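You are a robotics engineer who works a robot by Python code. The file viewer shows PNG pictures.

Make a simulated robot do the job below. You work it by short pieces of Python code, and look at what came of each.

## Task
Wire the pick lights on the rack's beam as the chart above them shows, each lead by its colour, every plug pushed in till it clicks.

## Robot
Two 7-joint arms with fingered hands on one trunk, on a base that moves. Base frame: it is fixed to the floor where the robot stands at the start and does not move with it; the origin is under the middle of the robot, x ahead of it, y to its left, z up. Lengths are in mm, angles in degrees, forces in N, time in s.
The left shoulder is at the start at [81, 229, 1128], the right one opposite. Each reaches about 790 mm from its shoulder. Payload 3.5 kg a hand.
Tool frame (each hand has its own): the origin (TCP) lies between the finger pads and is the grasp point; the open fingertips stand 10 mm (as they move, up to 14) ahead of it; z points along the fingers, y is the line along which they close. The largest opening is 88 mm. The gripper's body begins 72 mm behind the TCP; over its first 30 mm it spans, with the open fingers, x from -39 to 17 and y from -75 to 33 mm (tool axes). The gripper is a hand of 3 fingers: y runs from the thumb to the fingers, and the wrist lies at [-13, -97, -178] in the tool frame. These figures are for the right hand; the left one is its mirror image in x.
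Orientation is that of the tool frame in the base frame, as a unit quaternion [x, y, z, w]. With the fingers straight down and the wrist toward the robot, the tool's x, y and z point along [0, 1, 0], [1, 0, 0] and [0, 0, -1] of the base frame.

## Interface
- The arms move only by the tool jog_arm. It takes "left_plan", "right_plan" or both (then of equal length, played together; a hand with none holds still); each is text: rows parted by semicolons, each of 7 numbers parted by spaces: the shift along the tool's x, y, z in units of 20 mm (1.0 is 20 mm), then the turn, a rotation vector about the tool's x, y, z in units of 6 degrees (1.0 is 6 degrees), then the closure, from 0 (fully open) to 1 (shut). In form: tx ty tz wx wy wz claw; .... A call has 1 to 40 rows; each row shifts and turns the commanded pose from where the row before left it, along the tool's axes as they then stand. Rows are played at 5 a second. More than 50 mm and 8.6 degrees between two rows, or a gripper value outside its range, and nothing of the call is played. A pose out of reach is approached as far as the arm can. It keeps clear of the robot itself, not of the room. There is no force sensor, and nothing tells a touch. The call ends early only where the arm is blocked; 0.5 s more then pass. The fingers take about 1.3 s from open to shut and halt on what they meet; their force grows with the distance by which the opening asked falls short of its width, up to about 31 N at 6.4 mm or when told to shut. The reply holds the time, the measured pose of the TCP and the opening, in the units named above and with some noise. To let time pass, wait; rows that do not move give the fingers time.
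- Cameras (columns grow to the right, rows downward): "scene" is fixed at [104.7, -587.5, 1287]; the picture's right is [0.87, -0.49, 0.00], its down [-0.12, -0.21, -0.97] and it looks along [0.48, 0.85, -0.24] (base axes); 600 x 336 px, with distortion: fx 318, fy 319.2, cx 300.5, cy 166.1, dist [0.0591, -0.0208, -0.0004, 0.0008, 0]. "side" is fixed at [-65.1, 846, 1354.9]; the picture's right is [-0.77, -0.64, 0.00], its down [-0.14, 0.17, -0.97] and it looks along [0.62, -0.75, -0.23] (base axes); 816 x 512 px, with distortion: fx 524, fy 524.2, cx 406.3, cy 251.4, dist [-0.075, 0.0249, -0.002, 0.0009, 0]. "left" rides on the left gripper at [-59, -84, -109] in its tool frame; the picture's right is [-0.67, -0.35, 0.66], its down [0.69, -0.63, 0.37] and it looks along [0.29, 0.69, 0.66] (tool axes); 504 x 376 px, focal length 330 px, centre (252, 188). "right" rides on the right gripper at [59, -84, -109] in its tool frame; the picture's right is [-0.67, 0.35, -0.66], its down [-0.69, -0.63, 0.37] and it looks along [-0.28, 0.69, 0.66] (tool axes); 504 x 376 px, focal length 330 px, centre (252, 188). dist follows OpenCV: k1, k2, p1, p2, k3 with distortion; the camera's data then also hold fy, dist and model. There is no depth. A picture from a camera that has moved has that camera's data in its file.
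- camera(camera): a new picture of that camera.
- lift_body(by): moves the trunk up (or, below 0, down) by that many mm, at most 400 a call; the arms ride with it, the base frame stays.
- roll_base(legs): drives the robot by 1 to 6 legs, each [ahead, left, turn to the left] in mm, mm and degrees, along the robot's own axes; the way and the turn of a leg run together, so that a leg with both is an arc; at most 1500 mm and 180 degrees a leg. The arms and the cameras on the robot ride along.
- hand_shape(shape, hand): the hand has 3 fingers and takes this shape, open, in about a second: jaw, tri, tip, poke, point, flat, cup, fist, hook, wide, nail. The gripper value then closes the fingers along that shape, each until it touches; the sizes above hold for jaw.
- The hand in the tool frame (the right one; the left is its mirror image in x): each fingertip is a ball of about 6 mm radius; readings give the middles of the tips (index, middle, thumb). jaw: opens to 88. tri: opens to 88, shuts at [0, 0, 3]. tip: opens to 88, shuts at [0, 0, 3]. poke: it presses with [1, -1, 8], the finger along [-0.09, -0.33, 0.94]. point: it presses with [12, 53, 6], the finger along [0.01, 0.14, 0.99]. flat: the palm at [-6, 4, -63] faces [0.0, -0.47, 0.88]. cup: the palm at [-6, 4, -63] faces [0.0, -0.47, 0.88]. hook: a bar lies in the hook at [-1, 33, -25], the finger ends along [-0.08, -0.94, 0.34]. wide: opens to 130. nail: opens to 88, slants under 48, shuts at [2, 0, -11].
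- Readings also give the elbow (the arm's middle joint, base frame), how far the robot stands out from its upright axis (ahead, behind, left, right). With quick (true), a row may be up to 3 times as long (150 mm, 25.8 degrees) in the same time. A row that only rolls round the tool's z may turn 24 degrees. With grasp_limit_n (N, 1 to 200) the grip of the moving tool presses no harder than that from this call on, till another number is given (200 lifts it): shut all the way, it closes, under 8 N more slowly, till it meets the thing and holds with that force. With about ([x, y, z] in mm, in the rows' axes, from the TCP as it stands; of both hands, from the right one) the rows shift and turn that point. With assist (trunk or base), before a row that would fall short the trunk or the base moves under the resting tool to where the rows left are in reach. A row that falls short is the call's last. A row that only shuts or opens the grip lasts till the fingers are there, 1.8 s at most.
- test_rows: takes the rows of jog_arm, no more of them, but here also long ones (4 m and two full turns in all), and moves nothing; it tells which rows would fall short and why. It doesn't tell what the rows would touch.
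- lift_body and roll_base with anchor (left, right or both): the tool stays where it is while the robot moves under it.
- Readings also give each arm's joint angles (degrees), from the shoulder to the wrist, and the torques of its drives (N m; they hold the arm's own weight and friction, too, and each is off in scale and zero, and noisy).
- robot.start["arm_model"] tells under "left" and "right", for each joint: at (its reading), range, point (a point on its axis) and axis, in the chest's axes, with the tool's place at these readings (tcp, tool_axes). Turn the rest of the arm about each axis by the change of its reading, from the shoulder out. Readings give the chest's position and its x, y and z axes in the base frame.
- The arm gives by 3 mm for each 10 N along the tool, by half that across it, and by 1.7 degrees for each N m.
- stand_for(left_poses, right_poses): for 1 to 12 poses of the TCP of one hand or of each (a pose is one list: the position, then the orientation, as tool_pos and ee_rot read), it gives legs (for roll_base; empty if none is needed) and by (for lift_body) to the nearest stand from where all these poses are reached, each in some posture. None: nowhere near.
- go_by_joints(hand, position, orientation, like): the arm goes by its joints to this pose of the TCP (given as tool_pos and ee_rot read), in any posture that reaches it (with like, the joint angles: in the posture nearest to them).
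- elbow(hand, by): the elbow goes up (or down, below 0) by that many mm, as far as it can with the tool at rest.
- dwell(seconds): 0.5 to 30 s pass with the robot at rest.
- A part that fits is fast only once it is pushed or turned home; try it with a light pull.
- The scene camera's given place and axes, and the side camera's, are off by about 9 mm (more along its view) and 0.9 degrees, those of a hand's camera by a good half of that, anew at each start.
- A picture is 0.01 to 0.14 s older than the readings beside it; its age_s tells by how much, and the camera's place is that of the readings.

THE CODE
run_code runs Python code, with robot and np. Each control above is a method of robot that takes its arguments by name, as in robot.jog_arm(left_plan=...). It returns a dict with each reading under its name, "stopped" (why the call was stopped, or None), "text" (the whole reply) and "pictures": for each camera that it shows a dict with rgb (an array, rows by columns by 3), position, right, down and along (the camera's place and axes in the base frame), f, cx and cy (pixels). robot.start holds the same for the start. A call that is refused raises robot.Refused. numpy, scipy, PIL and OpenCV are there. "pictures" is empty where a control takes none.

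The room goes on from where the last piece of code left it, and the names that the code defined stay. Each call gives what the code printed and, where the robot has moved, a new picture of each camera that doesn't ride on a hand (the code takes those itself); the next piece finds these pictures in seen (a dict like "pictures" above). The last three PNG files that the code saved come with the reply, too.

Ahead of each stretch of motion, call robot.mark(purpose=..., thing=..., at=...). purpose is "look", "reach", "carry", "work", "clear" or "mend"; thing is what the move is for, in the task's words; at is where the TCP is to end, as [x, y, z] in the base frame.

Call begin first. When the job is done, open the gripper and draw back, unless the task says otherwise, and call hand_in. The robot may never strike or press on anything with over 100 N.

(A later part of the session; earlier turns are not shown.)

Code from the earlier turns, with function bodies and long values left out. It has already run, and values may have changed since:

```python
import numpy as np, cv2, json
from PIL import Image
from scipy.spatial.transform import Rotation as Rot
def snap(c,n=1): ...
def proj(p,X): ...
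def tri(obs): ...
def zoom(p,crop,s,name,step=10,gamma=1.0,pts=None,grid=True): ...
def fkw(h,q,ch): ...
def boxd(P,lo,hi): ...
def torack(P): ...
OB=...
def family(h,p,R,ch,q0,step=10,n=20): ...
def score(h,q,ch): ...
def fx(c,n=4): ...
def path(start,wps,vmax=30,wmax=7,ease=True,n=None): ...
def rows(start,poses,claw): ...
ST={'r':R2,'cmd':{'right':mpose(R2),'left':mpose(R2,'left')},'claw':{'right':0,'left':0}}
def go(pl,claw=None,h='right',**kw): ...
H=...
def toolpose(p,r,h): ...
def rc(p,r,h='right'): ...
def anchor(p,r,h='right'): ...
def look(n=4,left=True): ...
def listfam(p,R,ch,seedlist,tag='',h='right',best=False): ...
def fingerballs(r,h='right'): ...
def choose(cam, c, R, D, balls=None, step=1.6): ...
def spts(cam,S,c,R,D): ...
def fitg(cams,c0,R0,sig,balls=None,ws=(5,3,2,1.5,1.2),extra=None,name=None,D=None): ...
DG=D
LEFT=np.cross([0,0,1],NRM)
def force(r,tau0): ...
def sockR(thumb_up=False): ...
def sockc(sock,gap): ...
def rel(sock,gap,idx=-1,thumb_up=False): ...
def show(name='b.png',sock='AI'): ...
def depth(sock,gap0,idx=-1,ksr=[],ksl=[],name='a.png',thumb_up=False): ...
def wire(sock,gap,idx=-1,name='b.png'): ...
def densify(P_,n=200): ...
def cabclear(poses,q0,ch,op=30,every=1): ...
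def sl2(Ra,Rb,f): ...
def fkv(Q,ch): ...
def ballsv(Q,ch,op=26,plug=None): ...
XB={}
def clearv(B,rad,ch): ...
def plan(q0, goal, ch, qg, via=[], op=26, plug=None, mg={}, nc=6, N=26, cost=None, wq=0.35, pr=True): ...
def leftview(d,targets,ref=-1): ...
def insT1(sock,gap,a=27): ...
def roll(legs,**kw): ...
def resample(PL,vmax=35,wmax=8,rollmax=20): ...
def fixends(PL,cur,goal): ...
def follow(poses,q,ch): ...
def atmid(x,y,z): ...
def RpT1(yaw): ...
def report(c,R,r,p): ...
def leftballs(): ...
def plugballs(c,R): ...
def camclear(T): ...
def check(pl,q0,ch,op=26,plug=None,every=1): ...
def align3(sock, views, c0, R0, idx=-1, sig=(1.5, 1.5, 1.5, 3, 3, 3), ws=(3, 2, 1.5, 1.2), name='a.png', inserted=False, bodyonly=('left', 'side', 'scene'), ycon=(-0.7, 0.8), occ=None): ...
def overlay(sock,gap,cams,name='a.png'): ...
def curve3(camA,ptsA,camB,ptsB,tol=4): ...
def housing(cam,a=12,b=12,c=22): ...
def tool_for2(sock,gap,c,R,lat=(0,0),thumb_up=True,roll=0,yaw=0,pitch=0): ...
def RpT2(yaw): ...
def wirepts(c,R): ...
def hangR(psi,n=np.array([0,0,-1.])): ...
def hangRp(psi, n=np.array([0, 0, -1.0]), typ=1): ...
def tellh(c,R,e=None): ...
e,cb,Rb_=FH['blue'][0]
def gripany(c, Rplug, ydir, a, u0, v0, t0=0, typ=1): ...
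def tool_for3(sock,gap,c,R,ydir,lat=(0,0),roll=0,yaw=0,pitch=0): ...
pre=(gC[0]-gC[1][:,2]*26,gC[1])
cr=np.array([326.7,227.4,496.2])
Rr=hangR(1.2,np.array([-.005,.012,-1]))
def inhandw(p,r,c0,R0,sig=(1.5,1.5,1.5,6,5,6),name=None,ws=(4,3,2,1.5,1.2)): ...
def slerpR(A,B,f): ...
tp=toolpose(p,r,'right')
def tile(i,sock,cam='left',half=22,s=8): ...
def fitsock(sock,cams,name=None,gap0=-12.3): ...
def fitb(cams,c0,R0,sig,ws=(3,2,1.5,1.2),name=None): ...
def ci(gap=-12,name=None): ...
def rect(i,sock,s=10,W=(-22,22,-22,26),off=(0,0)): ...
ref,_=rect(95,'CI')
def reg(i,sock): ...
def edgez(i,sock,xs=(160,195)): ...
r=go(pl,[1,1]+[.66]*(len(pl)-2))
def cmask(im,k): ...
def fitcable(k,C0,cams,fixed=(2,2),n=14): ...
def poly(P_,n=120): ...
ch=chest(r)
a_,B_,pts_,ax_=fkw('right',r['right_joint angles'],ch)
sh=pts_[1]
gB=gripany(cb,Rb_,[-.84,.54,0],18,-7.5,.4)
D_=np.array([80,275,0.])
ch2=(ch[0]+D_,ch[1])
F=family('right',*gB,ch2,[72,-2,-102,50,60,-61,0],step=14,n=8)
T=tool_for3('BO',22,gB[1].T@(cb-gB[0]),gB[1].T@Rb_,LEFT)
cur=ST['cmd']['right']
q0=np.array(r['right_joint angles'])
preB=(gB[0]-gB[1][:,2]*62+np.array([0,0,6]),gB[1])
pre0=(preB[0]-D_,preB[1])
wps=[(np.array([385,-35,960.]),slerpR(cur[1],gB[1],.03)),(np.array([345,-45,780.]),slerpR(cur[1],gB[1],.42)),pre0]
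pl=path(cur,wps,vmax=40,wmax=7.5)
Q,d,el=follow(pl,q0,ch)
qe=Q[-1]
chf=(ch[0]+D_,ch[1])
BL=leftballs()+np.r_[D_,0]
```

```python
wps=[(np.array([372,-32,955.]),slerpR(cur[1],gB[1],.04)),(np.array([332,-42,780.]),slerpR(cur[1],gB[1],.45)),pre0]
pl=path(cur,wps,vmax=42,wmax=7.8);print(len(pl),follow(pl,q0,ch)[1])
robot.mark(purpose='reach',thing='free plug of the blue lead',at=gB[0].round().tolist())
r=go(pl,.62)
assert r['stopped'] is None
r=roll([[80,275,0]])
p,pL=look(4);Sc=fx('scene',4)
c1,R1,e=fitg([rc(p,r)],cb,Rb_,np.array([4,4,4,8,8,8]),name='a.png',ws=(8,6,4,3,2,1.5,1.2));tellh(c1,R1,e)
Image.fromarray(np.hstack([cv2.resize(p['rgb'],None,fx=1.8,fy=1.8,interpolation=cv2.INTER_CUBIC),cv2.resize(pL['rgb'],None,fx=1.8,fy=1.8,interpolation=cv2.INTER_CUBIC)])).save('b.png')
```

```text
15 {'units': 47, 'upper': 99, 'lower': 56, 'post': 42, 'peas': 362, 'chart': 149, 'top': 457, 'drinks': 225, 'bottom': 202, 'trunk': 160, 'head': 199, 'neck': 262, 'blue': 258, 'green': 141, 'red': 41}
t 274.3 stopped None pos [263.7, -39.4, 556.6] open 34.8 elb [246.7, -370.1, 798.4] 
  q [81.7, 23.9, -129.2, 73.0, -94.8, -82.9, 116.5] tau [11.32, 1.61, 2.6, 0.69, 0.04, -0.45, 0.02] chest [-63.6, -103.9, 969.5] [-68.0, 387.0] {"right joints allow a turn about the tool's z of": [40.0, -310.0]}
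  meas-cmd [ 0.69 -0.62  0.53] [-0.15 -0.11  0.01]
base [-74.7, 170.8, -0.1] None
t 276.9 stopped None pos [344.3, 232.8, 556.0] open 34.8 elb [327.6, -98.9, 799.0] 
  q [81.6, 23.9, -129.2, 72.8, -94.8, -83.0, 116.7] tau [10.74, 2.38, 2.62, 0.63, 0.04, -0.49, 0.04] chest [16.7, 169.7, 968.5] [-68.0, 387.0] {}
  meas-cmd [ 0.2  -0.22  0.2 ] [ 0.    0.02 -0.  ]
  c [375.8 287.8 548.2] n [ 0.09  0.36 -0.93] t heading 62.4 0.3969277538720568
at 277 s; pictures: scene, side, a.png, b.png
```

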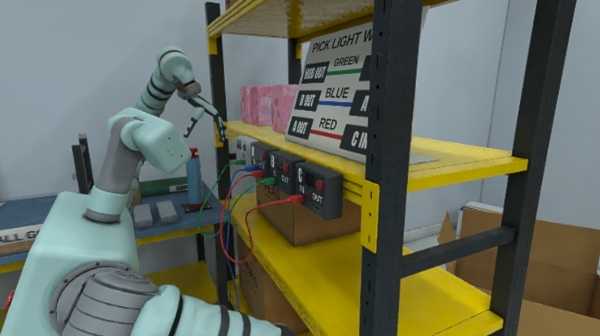

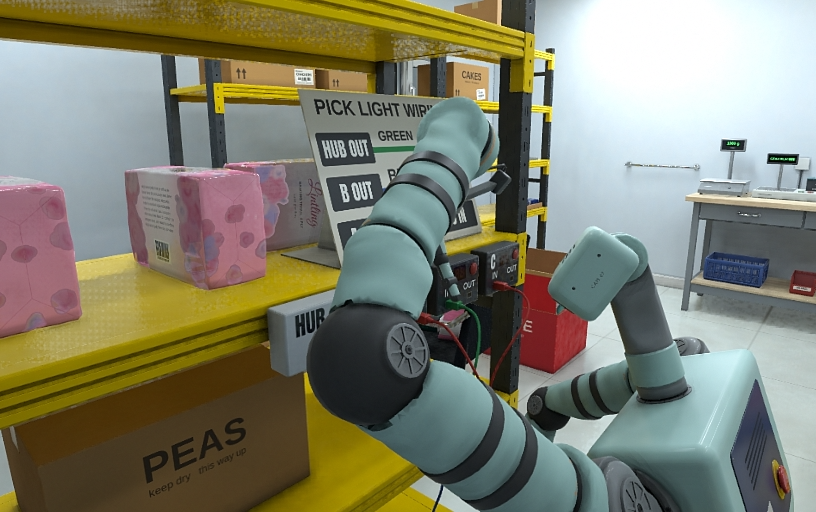

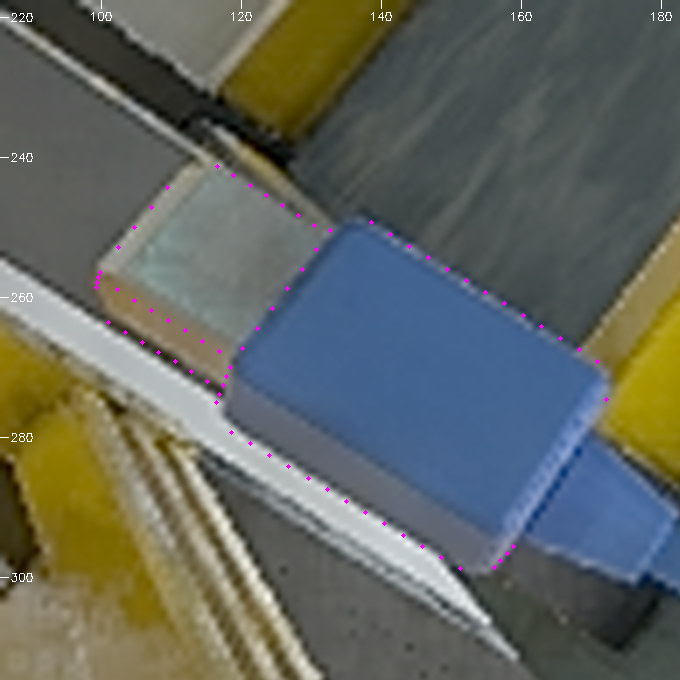

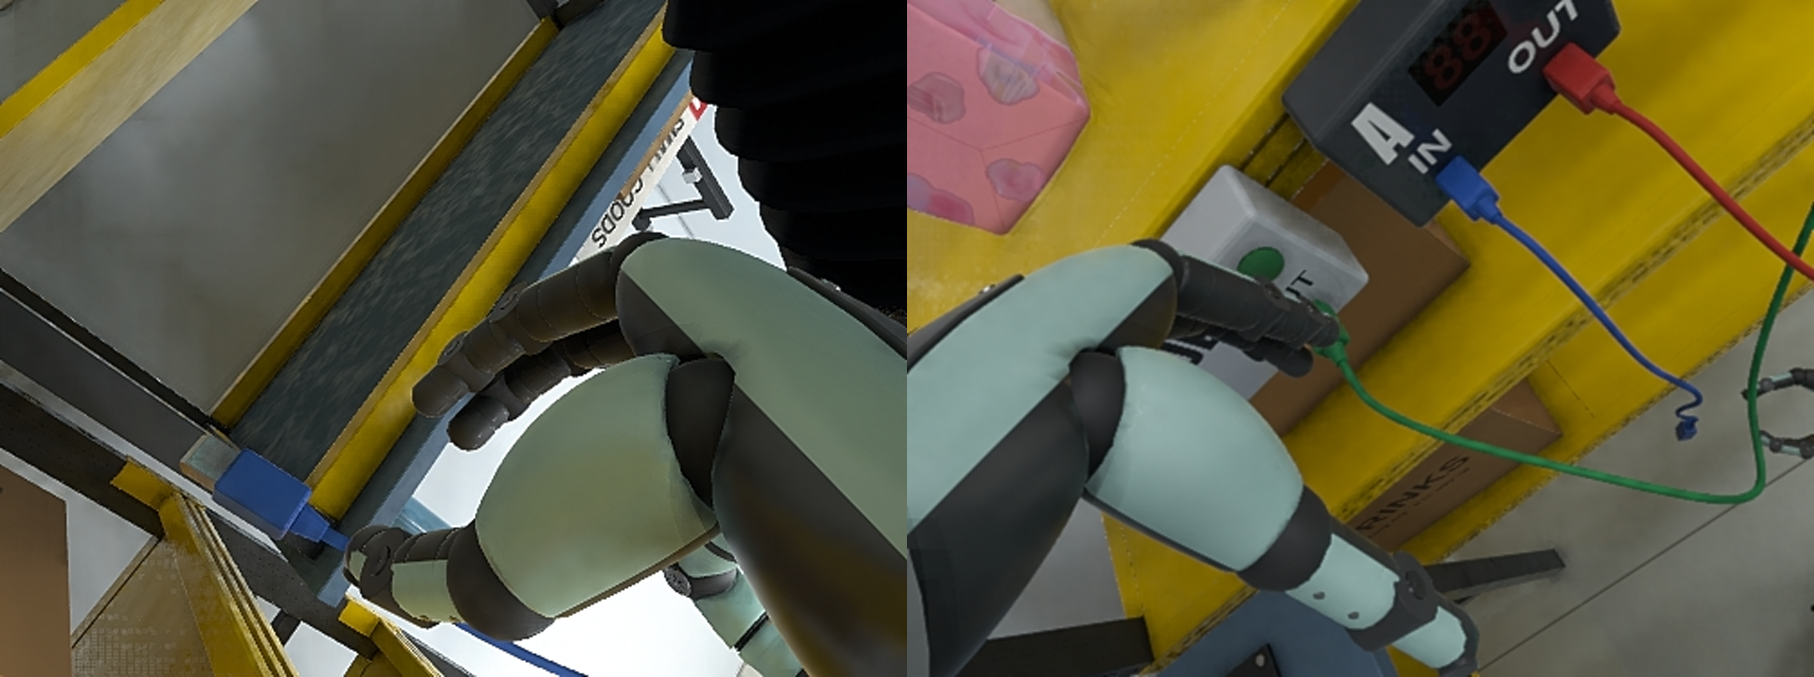

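```python
c2,R2,e=fitg([rc(p,r),rc(pL,r,'left')],c1,R1,np.array([3,3,3,5,5,5]),ws=(3,2,1.5,1.2));tellh(c2,R2,e)
c3,R3,e=fitg([rc(p,r),rc(H[86][0],H[86][1])],c1,R1,np.array([3,3,3,5,5,5]),ws=(4,3,2,1.5,1.2));tellh(c3,R3,e)
b=edgez(len(H)-1,'AI',(170,240))
cb,Rb_=c2,R2
gB=gripany(cb,Rb_,[-.84,.54,0],17,-7.5,.4);pre=(gB[0]-gB[1][:,2]*20,gB[1]);cur=ST['cmd']['right']
print(gB[0].round(1),gB[1].round(2).tolist())
pl=path(cur,[pre],vmax=18,wmax=4)
print(robot.test_rows(right_plan=rows(cur,pl+[gB],.62))['text'][:60])
r=go(pl,.62)
p,pL=look(4)
def wb(p,r): tp=toolpose(p,r,'right');B=fingerballs(r);return np.c_[B[:,:3]@tp[1].T+tp[0],B[:,3]]
c1,R1,e=fitg([rc(p,r)],cb,Rb_,np.array([3,3,3,5,5,5]),name='a.png',balls=wb(p,r));tellh(c1,R1,e)
c2,R2,e=fitg([rc(p,r),rc(H[-2][0],H[-2][1])],cb,Rb_,np.array([3,3,3,5,5,5]));tellh(c2,R2,e)
tp=toolpose(p,r,'right');print(tp[0]-ST['cmd']['right'][0])
```

```text
c [376.5 293.9 550.2] n [ 0.1   0.38 -0.92] t heading 56.6 0.4767832593588749
  c [375.7 286.7 547.8] n [ 0.09  0.36 -0.93] t heading 64.0 0.30378682891648495
Traceback (most recent call last):
  File "code212", line 3, in <module>
    b=edgez(len(H)-1,'AI',(170,240))
  File "code201", line 2, in edgez
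    a,te,d,cc=reg(i,sock);lum=a@np.float32([.3,.59,.11]);k={'AI':[-1,0,1],'BI':[-1,1,0],'CI':[1,-1,0]}[sock];col=a@np.float32(k);o=[]
              ~~~^^^^^^^^
  File "code200", line 11, in reg
    W_=np.float32([[1,0,x0],[0,1,y0]]);cc,W_=cv2.findTransformECC(g(ref)[y0:y1,x0:x1].copy(),g(a),W_,cv2.MOTION_TRANSLATION,(3,80,1e-6),None,1);d=(W_[:,2]-[x0,y0])/10
                                                                  ~^^^^^
TypeError: 'tuple' object is not callable
at 277 s; pictures: none, as the robot has not moved
```

```python
def gry(a): return a[...,2].astype(np.float32)
def reg(i,sock,rf=None,box=(20,170,110,330)):
    rf=ref if rf is None else rf
    a,te=rect(i,sock);y0,y1,x0,x1=box
    W_=np.float32([[1,0,x0],[0,1,y0]]);cc,W_=cv2.findTransformECC(gry(rf)[y0:y1,x0:x1].copy(),gry(a),W_,cv2.MOTION_TRANSLATION,(3,80,1e-6),None,1);d=(W_[:,2]-[x0,y0])/10
    return rect(i,sock,off=(-d[0],-d[1]))+(d,cc)
b=edgez(len(H)-1,'AI',(170,240))
cb,Rb_=(c2+c3)/2,slerpR(R2,R3,.5)
gB=gripany(cb,Rb_,[-.84,.54,0],17,-7.5,.4);pre=(gB[0]-gB[1][:,2]*22,gB[1]);cur=ST['cmd']['right']
print(gB[0].round(1),gB[1].round(2).tolist())
pl=path(cur,[pre],vmax=18,wmax=4)
print(robot.test_rows(right_plan=rows(cur,pl+[gB],.62))['text'][:60])
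r=go(pl,.62)
p,pL=look(4)
def wb(p,r): tp=toolpose(p,r,'right');B=fingerballs(r);return np.c_[B[:,:3]@tp[1].T+tp[0],B[:,3]]
c1,R1,e=fitg([rc(p,r)],cb,Rb_,np.array([4,4,4,5,5,5]),name='a.png',balls=wb(p,r));tellh(c1,R1,e)
c2,R2,e=fitg([rc(p,r),rc(H[-2][0],H[-2][1])],cb,Rb_,np.array([4,4,4,5,5,5]));tellh(c2,R2,e)
tp=toolpose(p,r,'right');print(tp[0]-ST['cmd']['right'][0])
camL=rc(pL,r,'left');ft=np.array(r['right_fingertips'])@tp[1].T+tp[0];u=proj(camL,c1)[0].round().astype(int)
zoom(camL,(u[0]-20,u[1]-30,u[0]+45,u[1]+25),14,'b.png',gamma=.7,pts=proj(camL,np.vstack([ft,c1,c2])))
```

```text
115 AI t=277 tan 1.20 0.99 edge z lum 5.01 col 5.11 => gap 0.72 0.64
[373.9 284.9 554.7] [[-0.05, -0.88, 0.47], [0.12, 0.46, 0.88], [-0.99, 0.1, 0.08]]
every row is in reach
right fingertips at the last pose, as 
t 278.0 stopped None pos [363.8, 265.4, 552.8] open 34.8 elb [327.4, -71.3, 796.8] 
  q [82.7, 18.6, -128.2, 64.9, -96.1, -81.6, 121.7] tau [11.0, 1.63, 2.7, 0.65, 0.15, -0.33, -0.04] chest [16.8, 170.0, 968.5] [-68.0, 387.0] {"right joints allow a turn about the tool's z of": [30.0, -300.0]}
  meas-cmd [ 0.2  -0.12 -0.08] [ 0.32 -0.08 -0.17]
  c [376.9 288.7 547.4] n [ 0.07  0.36 -0.93] t heading 62.5 0.30075938520254314
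  c [376.6 293.3 549.9] n [ 0.08  0.36 -0.93] t heading 55.2 0.4470687618678938
[-0.13 -0.6  -0.17]
at 278 s; pictures: scene, side, a.png, b.png
```

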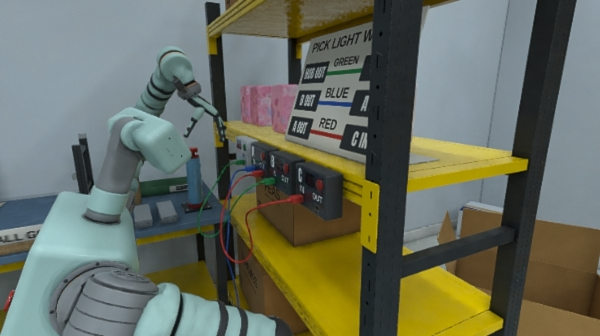

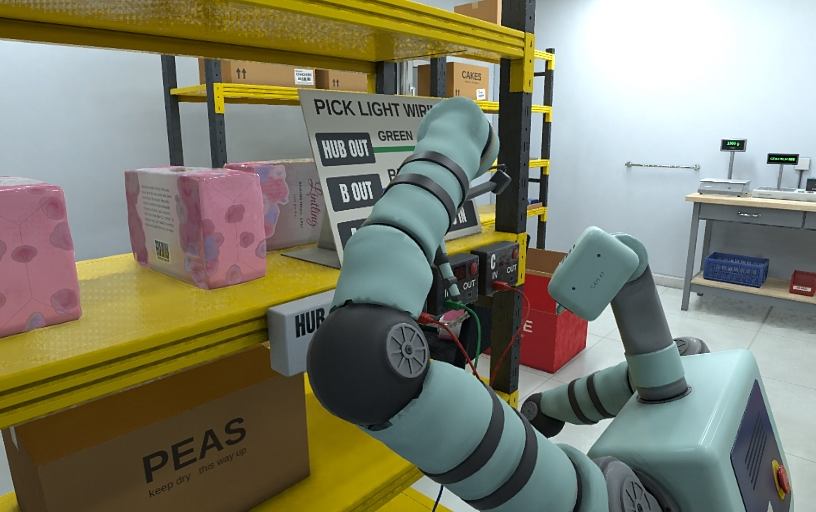

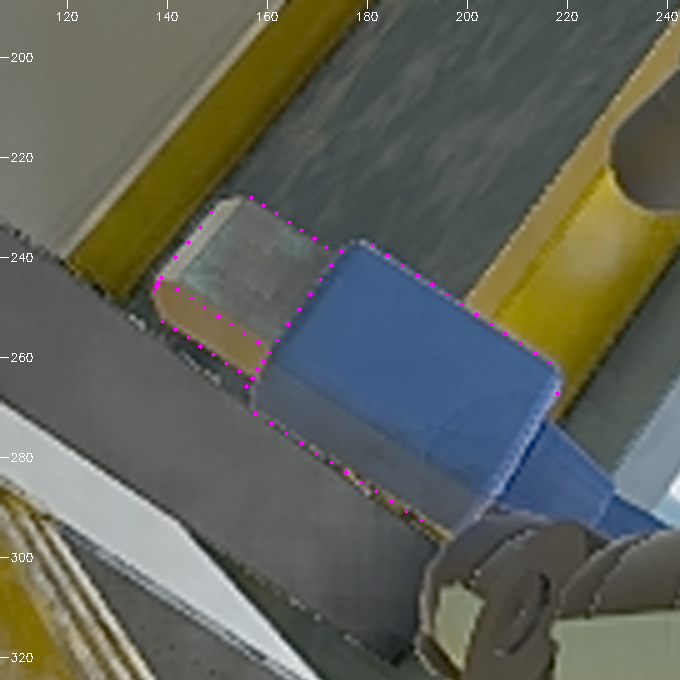

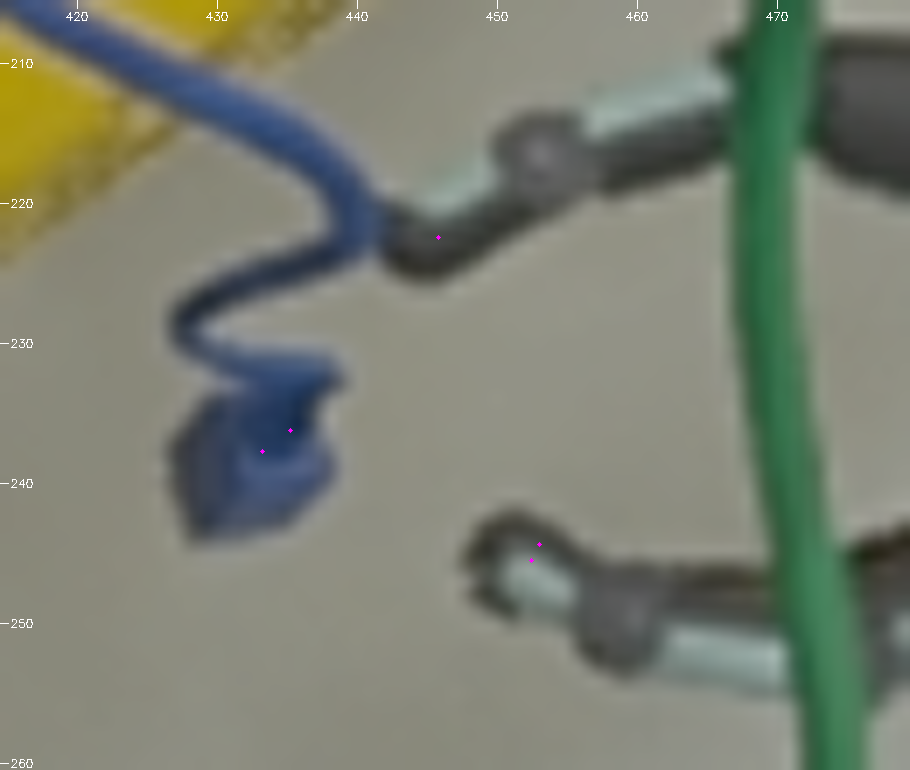

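```python
import matplotlib
```

```text
Traceback (most recent call last):
  File "code214", line 1, in <module>
    import matplotlib
ModuleNotFoundError: No module named 'matplotlib'
at 278 s; pictures: none, as the robot has not moved
```

```python
cam=rc(p,r);cbn=c2+.2*(c1-c2);out=[]
for hd in (52,57,62):
    Rh=hangR(hd,R1[:,0]);cc_,Rh2,e=fitg([cam],cbn,Rh,np.array([.4,.4,.4,.05,3,3]),ws=(2,1.5,1.2));tellh(cc_,Rh2,e)
    o=Rh2.T@(cam['position']-cc_);st,sv=np.sign(o[1]),np.sign(o[2]);rr=DG[8]*(1-.707)
    E=np.array([cc_+Rh2@[u,st*(DG[1]/2-rr),sv*(DG[2]/2-rr)] for u in np.linspace(-12,12,7)])
    S_=choose(cam,cc_,Rh2,DG);S_=S_[S_[:,0]==0]
    im=dict(cam);im['rgb']=np.clip((cam['rgb'].astype(float)-30)*2.0,0,255).astype(np.uint8)
    out.append(zoom(im,(145,225,230,310),7,None,grid=False,pts=np.vstack([proj(cam,E),spts(cam,S_,cc_,Rh2,DG)[::2,0]])))
Image.fromarray(np.hstack(out)).save('a.png')
```

```text
c [376.8 292.  548.8] n [ 0.08  0.38 -0.92] t heading 48.3 0.3899975136501317
  c [376.8 292.2 549. ] n [ 0.08  0.39 -0.92] t heading 53.7 0.33442489966875927
  c [376.8 292.2 549.3] n [ 0.08  0.44 -0.9 ] t heading 58.9 0.2983878424960344
at 278 s; pictures: a.png
```

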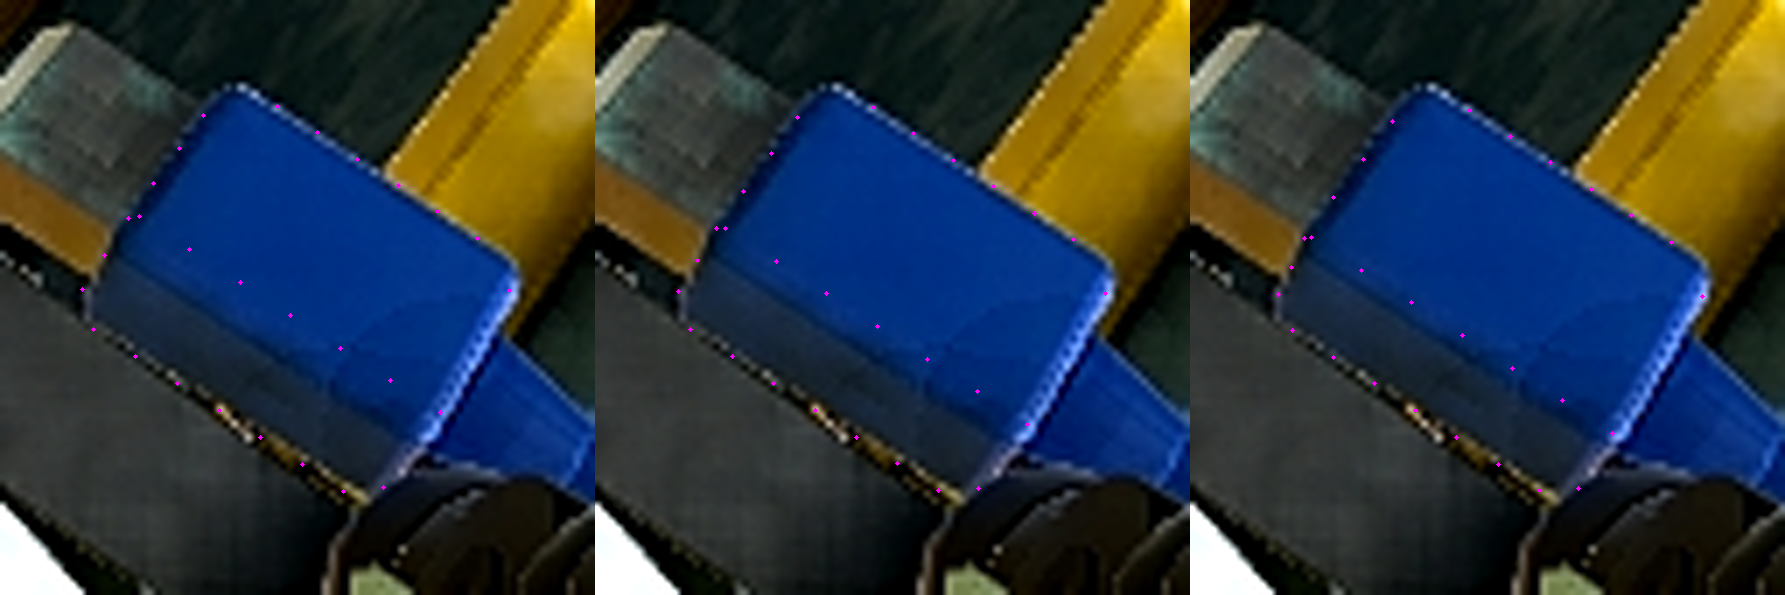

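```python
def inner(cam,cc_,Rh2,box,s=6,gain=2.0):
    o=Rh2.T@(cam['position']-cc_);st,sv=np.sign(o[1]),np.sign(o[2]);rr=DG[8]*(1-.707)
    E=np.array([cc_+Rh2@[u,st*(DG[1]/2-rr),sv*(DG[2]/2-rr)] for u in np.linspace(-12,12,7)])
    S_=choose(cam,cc_,Rh2,DG)
    im=dict(cam);im['rgb']=np.clip((cam['rgb'].astype(float)-20)*gain,0,255).astype(np.uint8)
    print('phi %.1f'%np.degrees(np.arctan2(abs(o[2]),abs(o[1]))),'dist',round(np.linalg.norm(o),1))
    return zoom(im,box,s,None,grid=False,pts=np.vstack([proj(cam,E),spts(cam,S_,cc_,Rh2,DG)[::2,0]]))
camr=rc(H[90][0],H[90][1]);ca,Ra,e=fitg([camr],cr,Rr,np.array([2,2,2,4,4,4]));tellh(ca,Ra,e)
o1=inner(camr,ca,Ra,(132,225,232,315),gain=1.6)
out=[o1]
for hd in (68,74):
    Rh=hangR(hd,R1[:,0]);cc_,Rh2,e=fitg([cam],c1,Rh,np.array([4,4,4,.02,3,3]),ws=(2,1.5,1.2));tellh(cc_,Rh2,e)
    out.append(inner(cam,cc_,Rh2,(130,218,230,308)))
Image.fromarray(np.hstack(out)).save('a.png')
```

```text
c [325.5 226.5 496.3] n [-0.03  0.01 -1.  ] t heading 178.4 0.2779073363531432
phi 31.4 dist 169.5
  c [376.9 287.7 547. ] n [ 0.07  0.36 -0.93] t heading 66.4 0.2790818222296126
phi 22.4 dist 166.6
  c [376.8 286.5 546.6] n [ 0.08  0.36 -0.93] t heading 73.3 0.32677915117428713
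phi 16.0 dist 165.4
at 278 s; pictures: a.png
```

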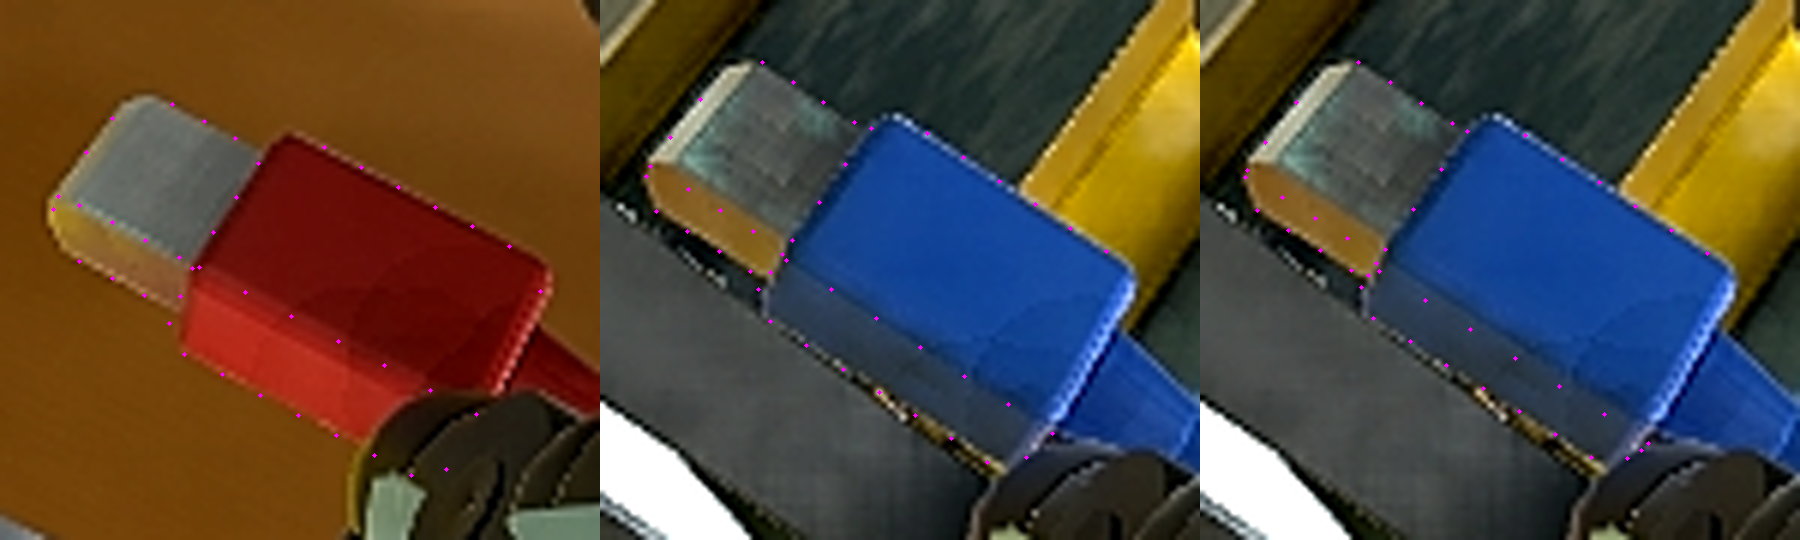

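```python
n_=np.array([.078,.375,-.924]);n_/=np.linalg.norm(n_)
# thin axis with the wanted heading, square to the nose
hd=np.radians(60.5);t_=np.array([np.cos(hd),np.sin(hd),0]);t_[2]=-(t_@n_)/n_[2];t_/=np.linalg.norm(t_)
cb,Rb_=np.array([376.8,291.4,548.9]),np.array([n_,t_,np.cross(n_,t_)]).T;tellh(cb,Rb_)
gB=gripany(cb,Rb_,[-.84,.54,0],17,-7.3,.4,t0=0);anchor(p,r)
r=go(path(ST['cmd']['right'],[gB],vmax=13),.68)
p,pL=look(5);tp=toolpose(p,r,'right');print(tp[0]-gB[0])
c1,R1,e=fitg([rc(p,r)],cb,Rb_,np.array([2,2,2,3,3,3]),name='a.png',balls=wb(p,r));tellh(c1,R1,e)
ft=np.array(r['right_fingertips'])@tp[1].T+tp[0];print('tips u,t,v',((ft-c1)@R1).round(1).tolist(),((ft-cb)@Rb_).round(1).tolist())
camL=rc(pL,r,'left');u=proj(camL,c1)[0].round().astype(int)
cor=lambda c,R:np.array([c+R@[a*12.5,b*6.2,d*7.3] for a in (-1,1) for b in (-1,1) for d in (-1,1)])
Image.fromarray(np.hstack([zoom(camL,(u[0]-25,u[1]-25,u[0]+30,u[1]+25),16,None,gamma=.7,pts=proj(camL,np.vstack([ft,cor(cc_,RR)]))) for cc_,RR in ((cb,Rb_),(c1,R1))])).save('b.png')
```

```text
c [376.8 291.4 548.9] n [ 0.08  0.38 -0.92] t heading 60.5 None
t 278.8 stopped None pos [375.4, 286.8, 554.7] open 25.7 elb [324.3, -52.2, 795.4] 
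  q [83.1, 15.3, -127.4, 60.0, -96.4, -80.8, 126.1] tau [11.94, 1.6, 2.76, 0.27, 0.2, -0.31, -0.03] chest [16.8, 170.1, 968.5] [-68.0, 387.0] {"right joints allow a turn about the tool's z of": [30.0, -250.0]}
  meas-cmd [0.67 0.78 0.26] [-0.57  0.22  0.08]
[ 0.08  0.85 -0.46]
  c [374.2 291.9 548.7] n [ 0.12  0.38 -0.92] t heading 61.6 0.15669988962107706
tips u,t,v [[-1.5, -0.2, -14.8], [-16.9, 4.9, -16.2], [-4.0, -0.4, 18.4]] [[-0.8, -1.4, -17.3], [-16.2, 3.4, -19.4], [-4.4, -1.0, 15.7]]
at 281 s; pictures: scene, side, a.png, b.png
```

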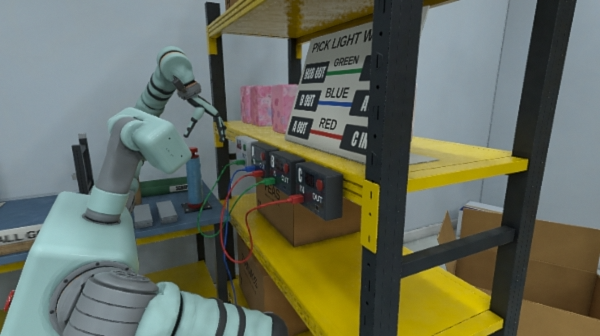

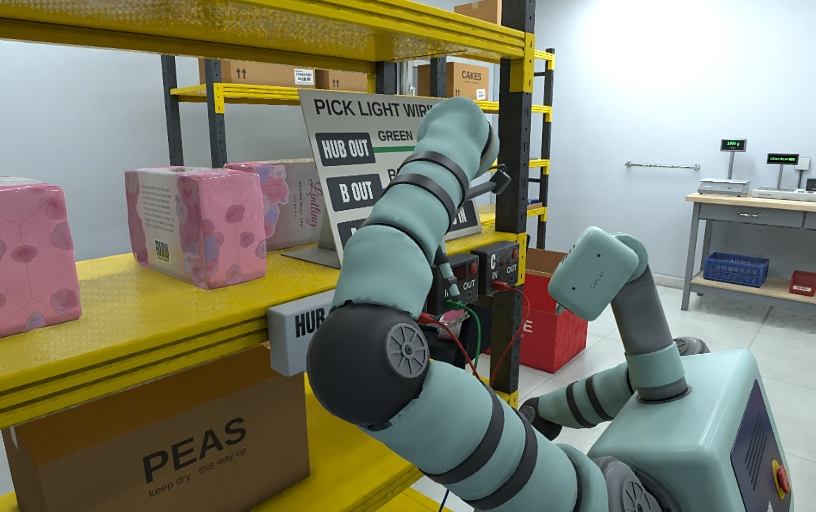

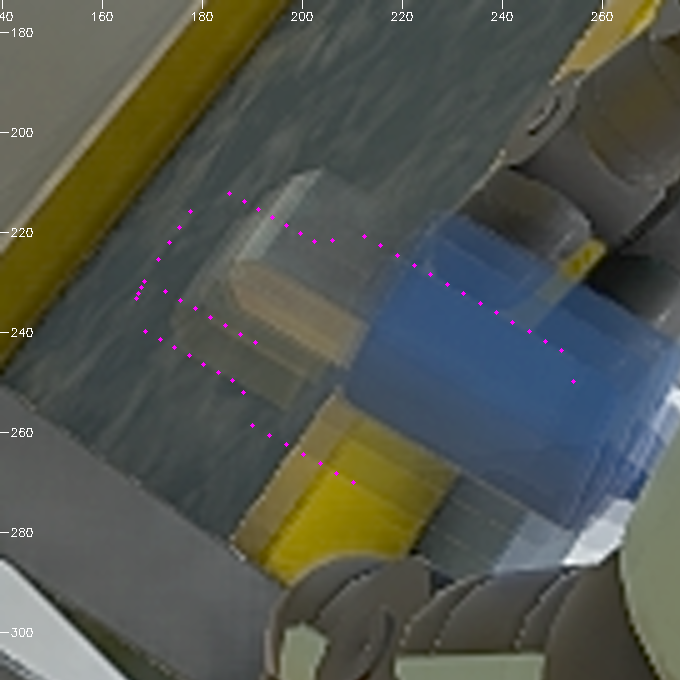

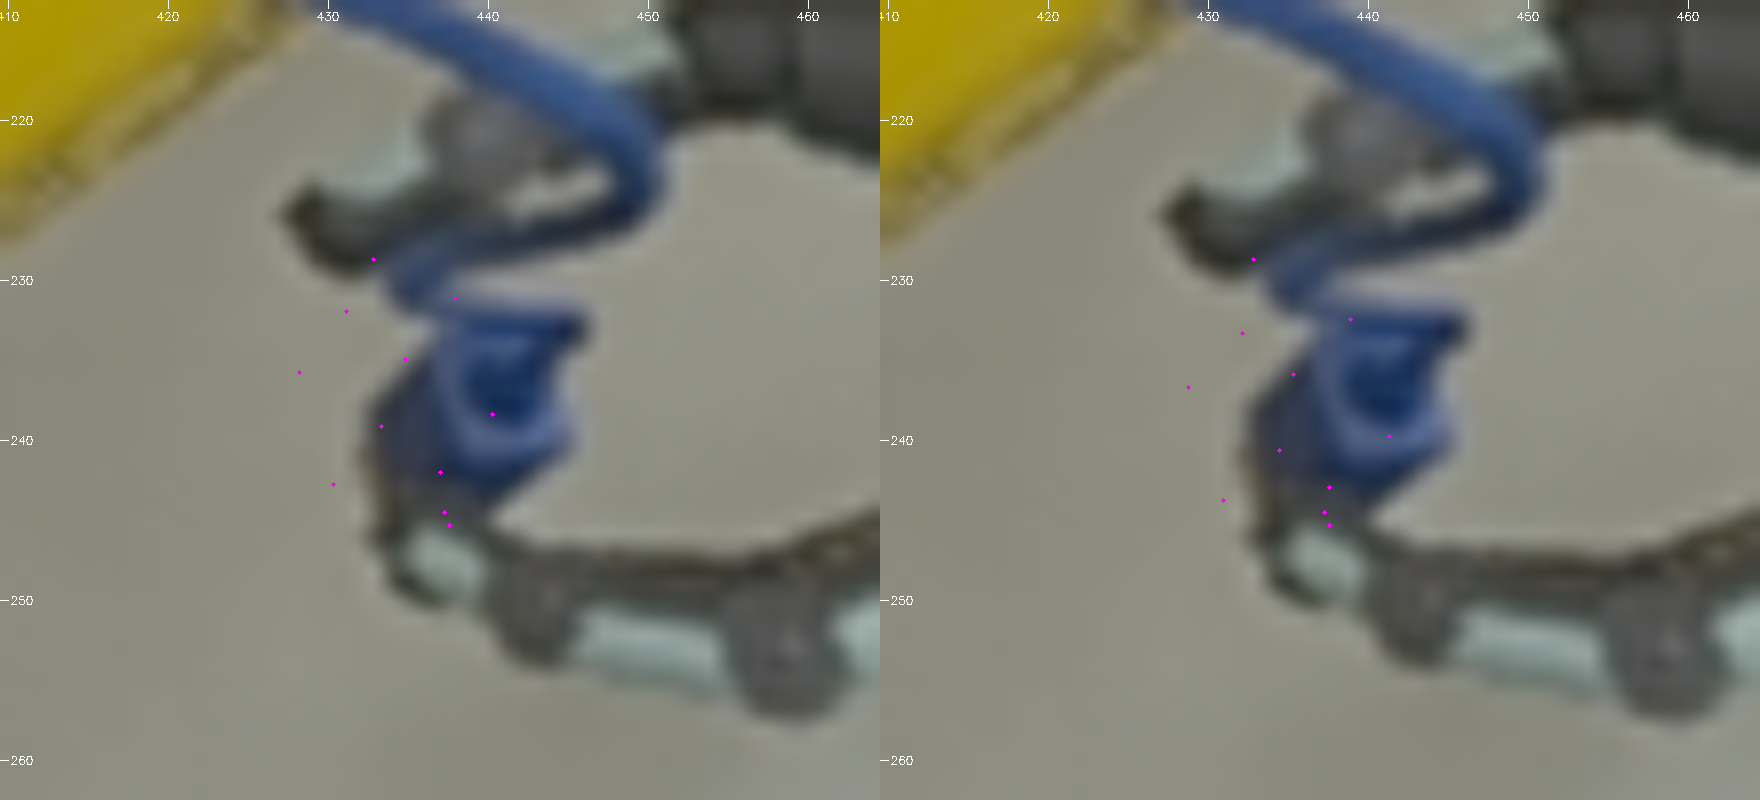

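```python
ps=[snap('right',1) for _ in range(3)];pl1=snap('left',1)
Image.fromarray(np.hstack([zoom(q,(150,175,300,310),4,None,step=20,gamma=.7) for q in ps])).save('a.png')
zoom(pl1,(390,190,490,280),9,'b.png',gamma=.7)
print([q.get('age_s') for q in ps])
Image.fromarray(cv2.resize(ps[-1]['rgb'],None,fx=2,fy=2,interpolation=cv2.INTER_CUBIC)).save('c.png')
```

```text
[0.034, 0.034, 0.034]
at 281 s; pictures: a.png, b.png, c.png
```

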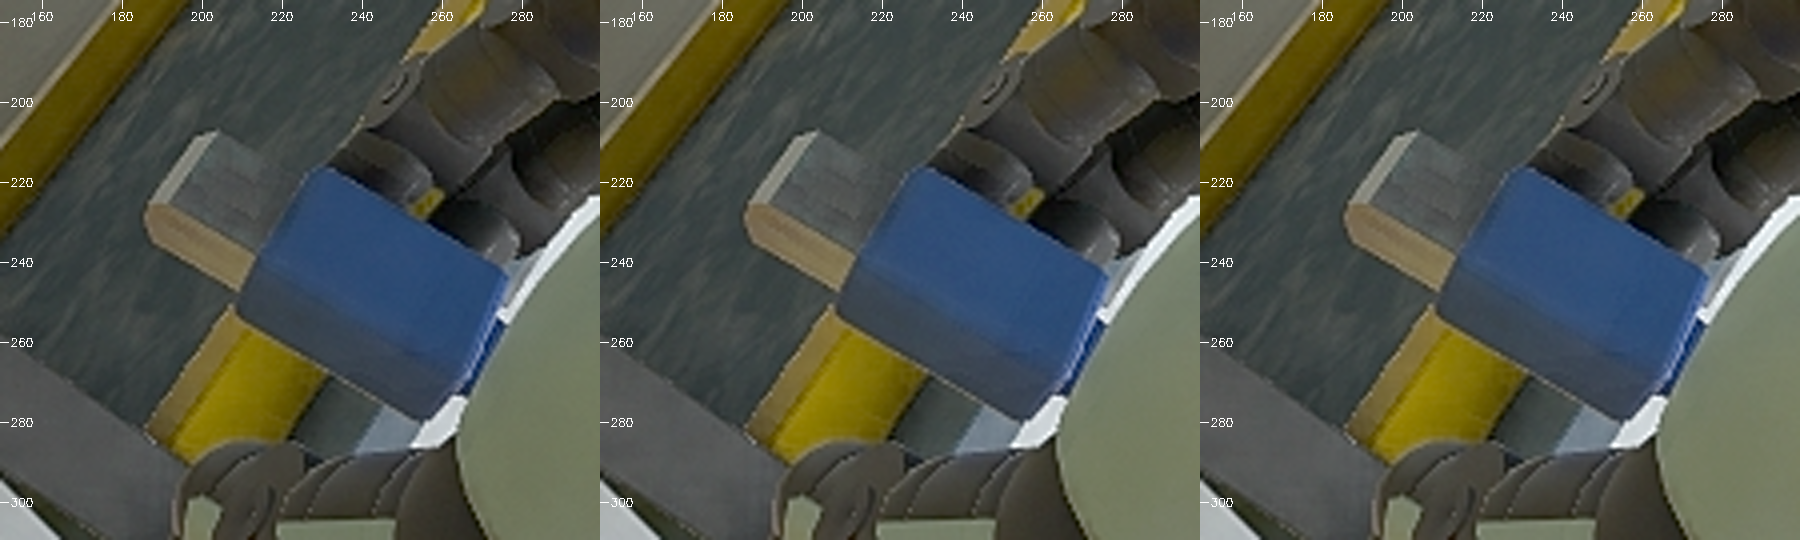

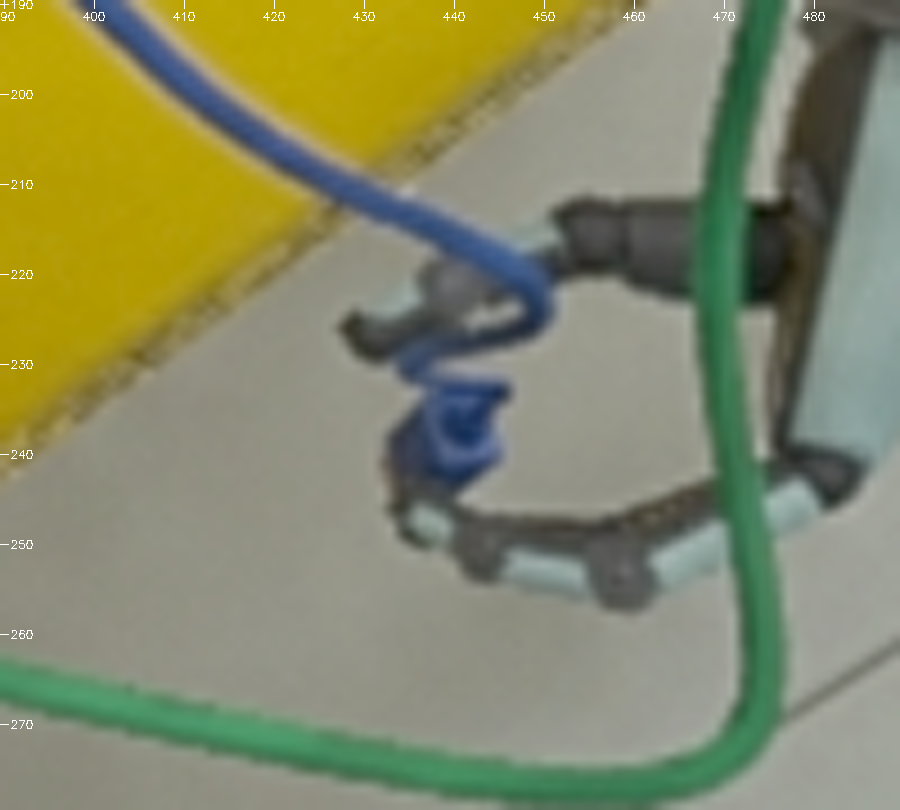

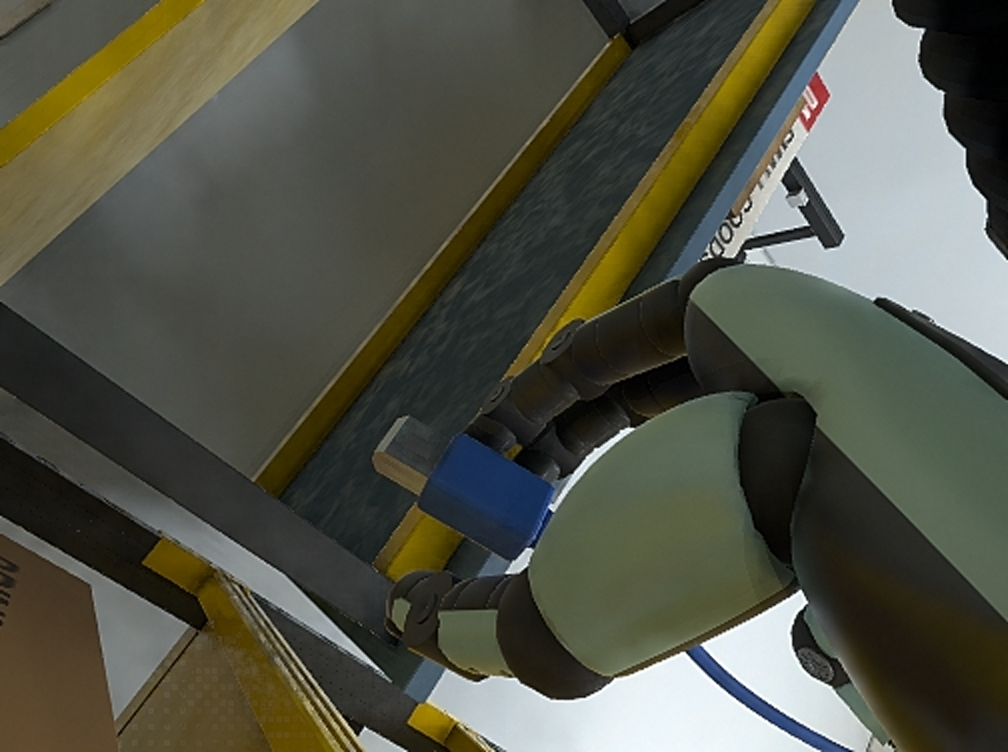

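```python
p,pL=look(4);tp=toolpose(p,r,'right');cam=rc(p,r);camL=rc(pL,r,'left')
c0,e0=tri([(cam,np.array([242.5,247.])),(camL,np.array([440.3,238.]))]);print(c0,e0)
best=None
for dr in (0,-10,-20):
    R0=Rb_@Rot.from_rotvec(np.radians([-dr,0,0])).as_matrix()
    c1,R1,e=fitg([cam],c0,R0,np.array([2,2,2,6,6,6]),balls=wb(p,r),ws=(6,4,3,2,1.5,1.2));tellh(c1,R1,e)
    if best is None or e<best[2]:best=(c1,R1,e)
c1,R1,e=best
ft=np.array(r['right_fingertips'])@tp[1].T+tp[0];print('tips u,t,v',((ft-c1)@R1).round(1).tolist())
u=proj(camL,c1)[0].round().astype(int)
Image.fromarray(np.hstack([inner(cam,c1,R1,(175,195,290,295),8),zoom(camL,(u[0]-25,u[1]-25,u[0]+30,u[1]+25),16,None,gamma=.7,pts=proj(camL,np.vstack([ft,cor(c1,R1)])))])).save('b.png')
```

```text
[368.01 284.44 552.22] [0.1, 0.1]
  c [368.4 284.4 551.8] n [ 0.1   0.41 -0.9 ] t heading 60.7 0.2678445325709384
  c [368.4 284.4 551.8] n [ 0.11  0.41 -0.9 ] t heading 60.2 0.2946232834397334
  c [369.4 277.4 549.2] n [ 0.1   0.43 -0.9 ] t heading 38.9 0.4775453299200182
tips u,t,v [[5.5, 6.9, -12.6], [-9.7, 12.5, -14.6], [2.0, 7.2, 20.4]]
phi 34.6 dist 147.5
at 281 s; pictures: b.png
```

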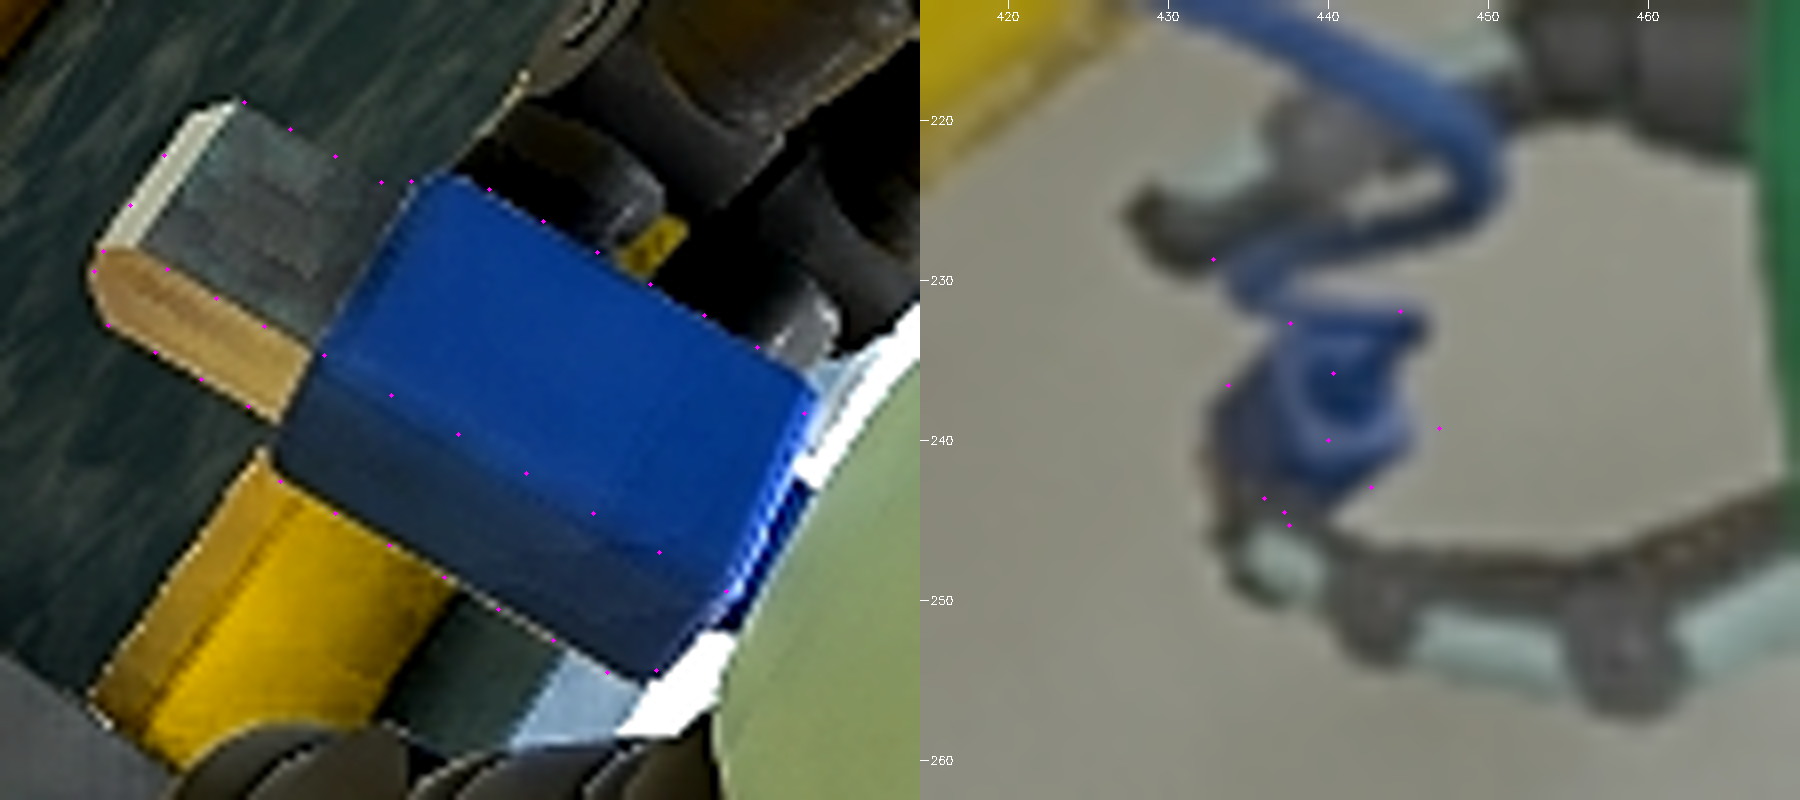

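```python
cb,Rb_=c1+np.array([0,.5,.2]),slerpR(Rb_,R1,.6)
gB=gripany(cb,Rb_,[-.84,.54,0],17,-7.3,.4);gB=(gB[0]+gB[1][:,1]*1.0,gB[1]);anchor(p,r)
r=go(path(ST['cmd']['right'],[gB],vmax=6),.68)
time0=r['time'];_=snap('right',3)
p,pL=look(2);tp=toolpose(p,r,'right');cam=rc(p,r);camL=rc(pL,r,'left');print(tp[0]-gB[0])
c1,R1,e=fitg([cam],cb,Rb_,np.array([2,2,2,3,3,3]),balls=wb(p,r),ws=(8,6,4,3,2,1.5,1.2));tellh(c1,R1,e)
ft=np.array(r['right_fingertips'])@tp[1].T+tp[0];print('tips u,t,v',((ft-c1)@R1).round(1).tolist())
u=proj(camL,c1)[0].round().astype(int)
Image.fromarray(np.hstack([inner(cam,c1,R1,(155,200,290,300),8),zoom(camL,(u[0]-25,u[1]-25,u[0]+30,u[1]+25),16,None,gamma=.7,pts=proj(camL,np.vstack([ft,cor(c1,R1)])))])).save('b.png')
```

```text
t 281.8 stopped None pos [365.9, 280.2, 558.2] open 27.1 elb [322.1, -58.5, 792.2] 
  q [82.1, 16.4, -126.9, 61.2, -97.0, -83.1, 124.4] tau [11.21, 0.93, 2.71, -0.03, 0.12, -0.43, 0.03] chest [16.8, 170.0, 968.5] [-68.0, 387.0] {"right joints allow a turn about the tool's z of": [30.0, -250.0]}
  meas-cmd [0.57 0.36 0.75] [0.33 0.12 0.51]
[ 0.32  0.   -0.19]
  c [367.8 281.8 550.4] n [ 0.1   0.42 -0.9 ] t heading 71.9 0.3925997131970262
tips u,t,v [[-1.1, 5.5, -20.9], [-16.1, 10.9, -19.1], [-6.6, -1.1, 20.0]]
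phi 22.1 dist 147.8
at 282 s; pictures: scene, side, b.png
```

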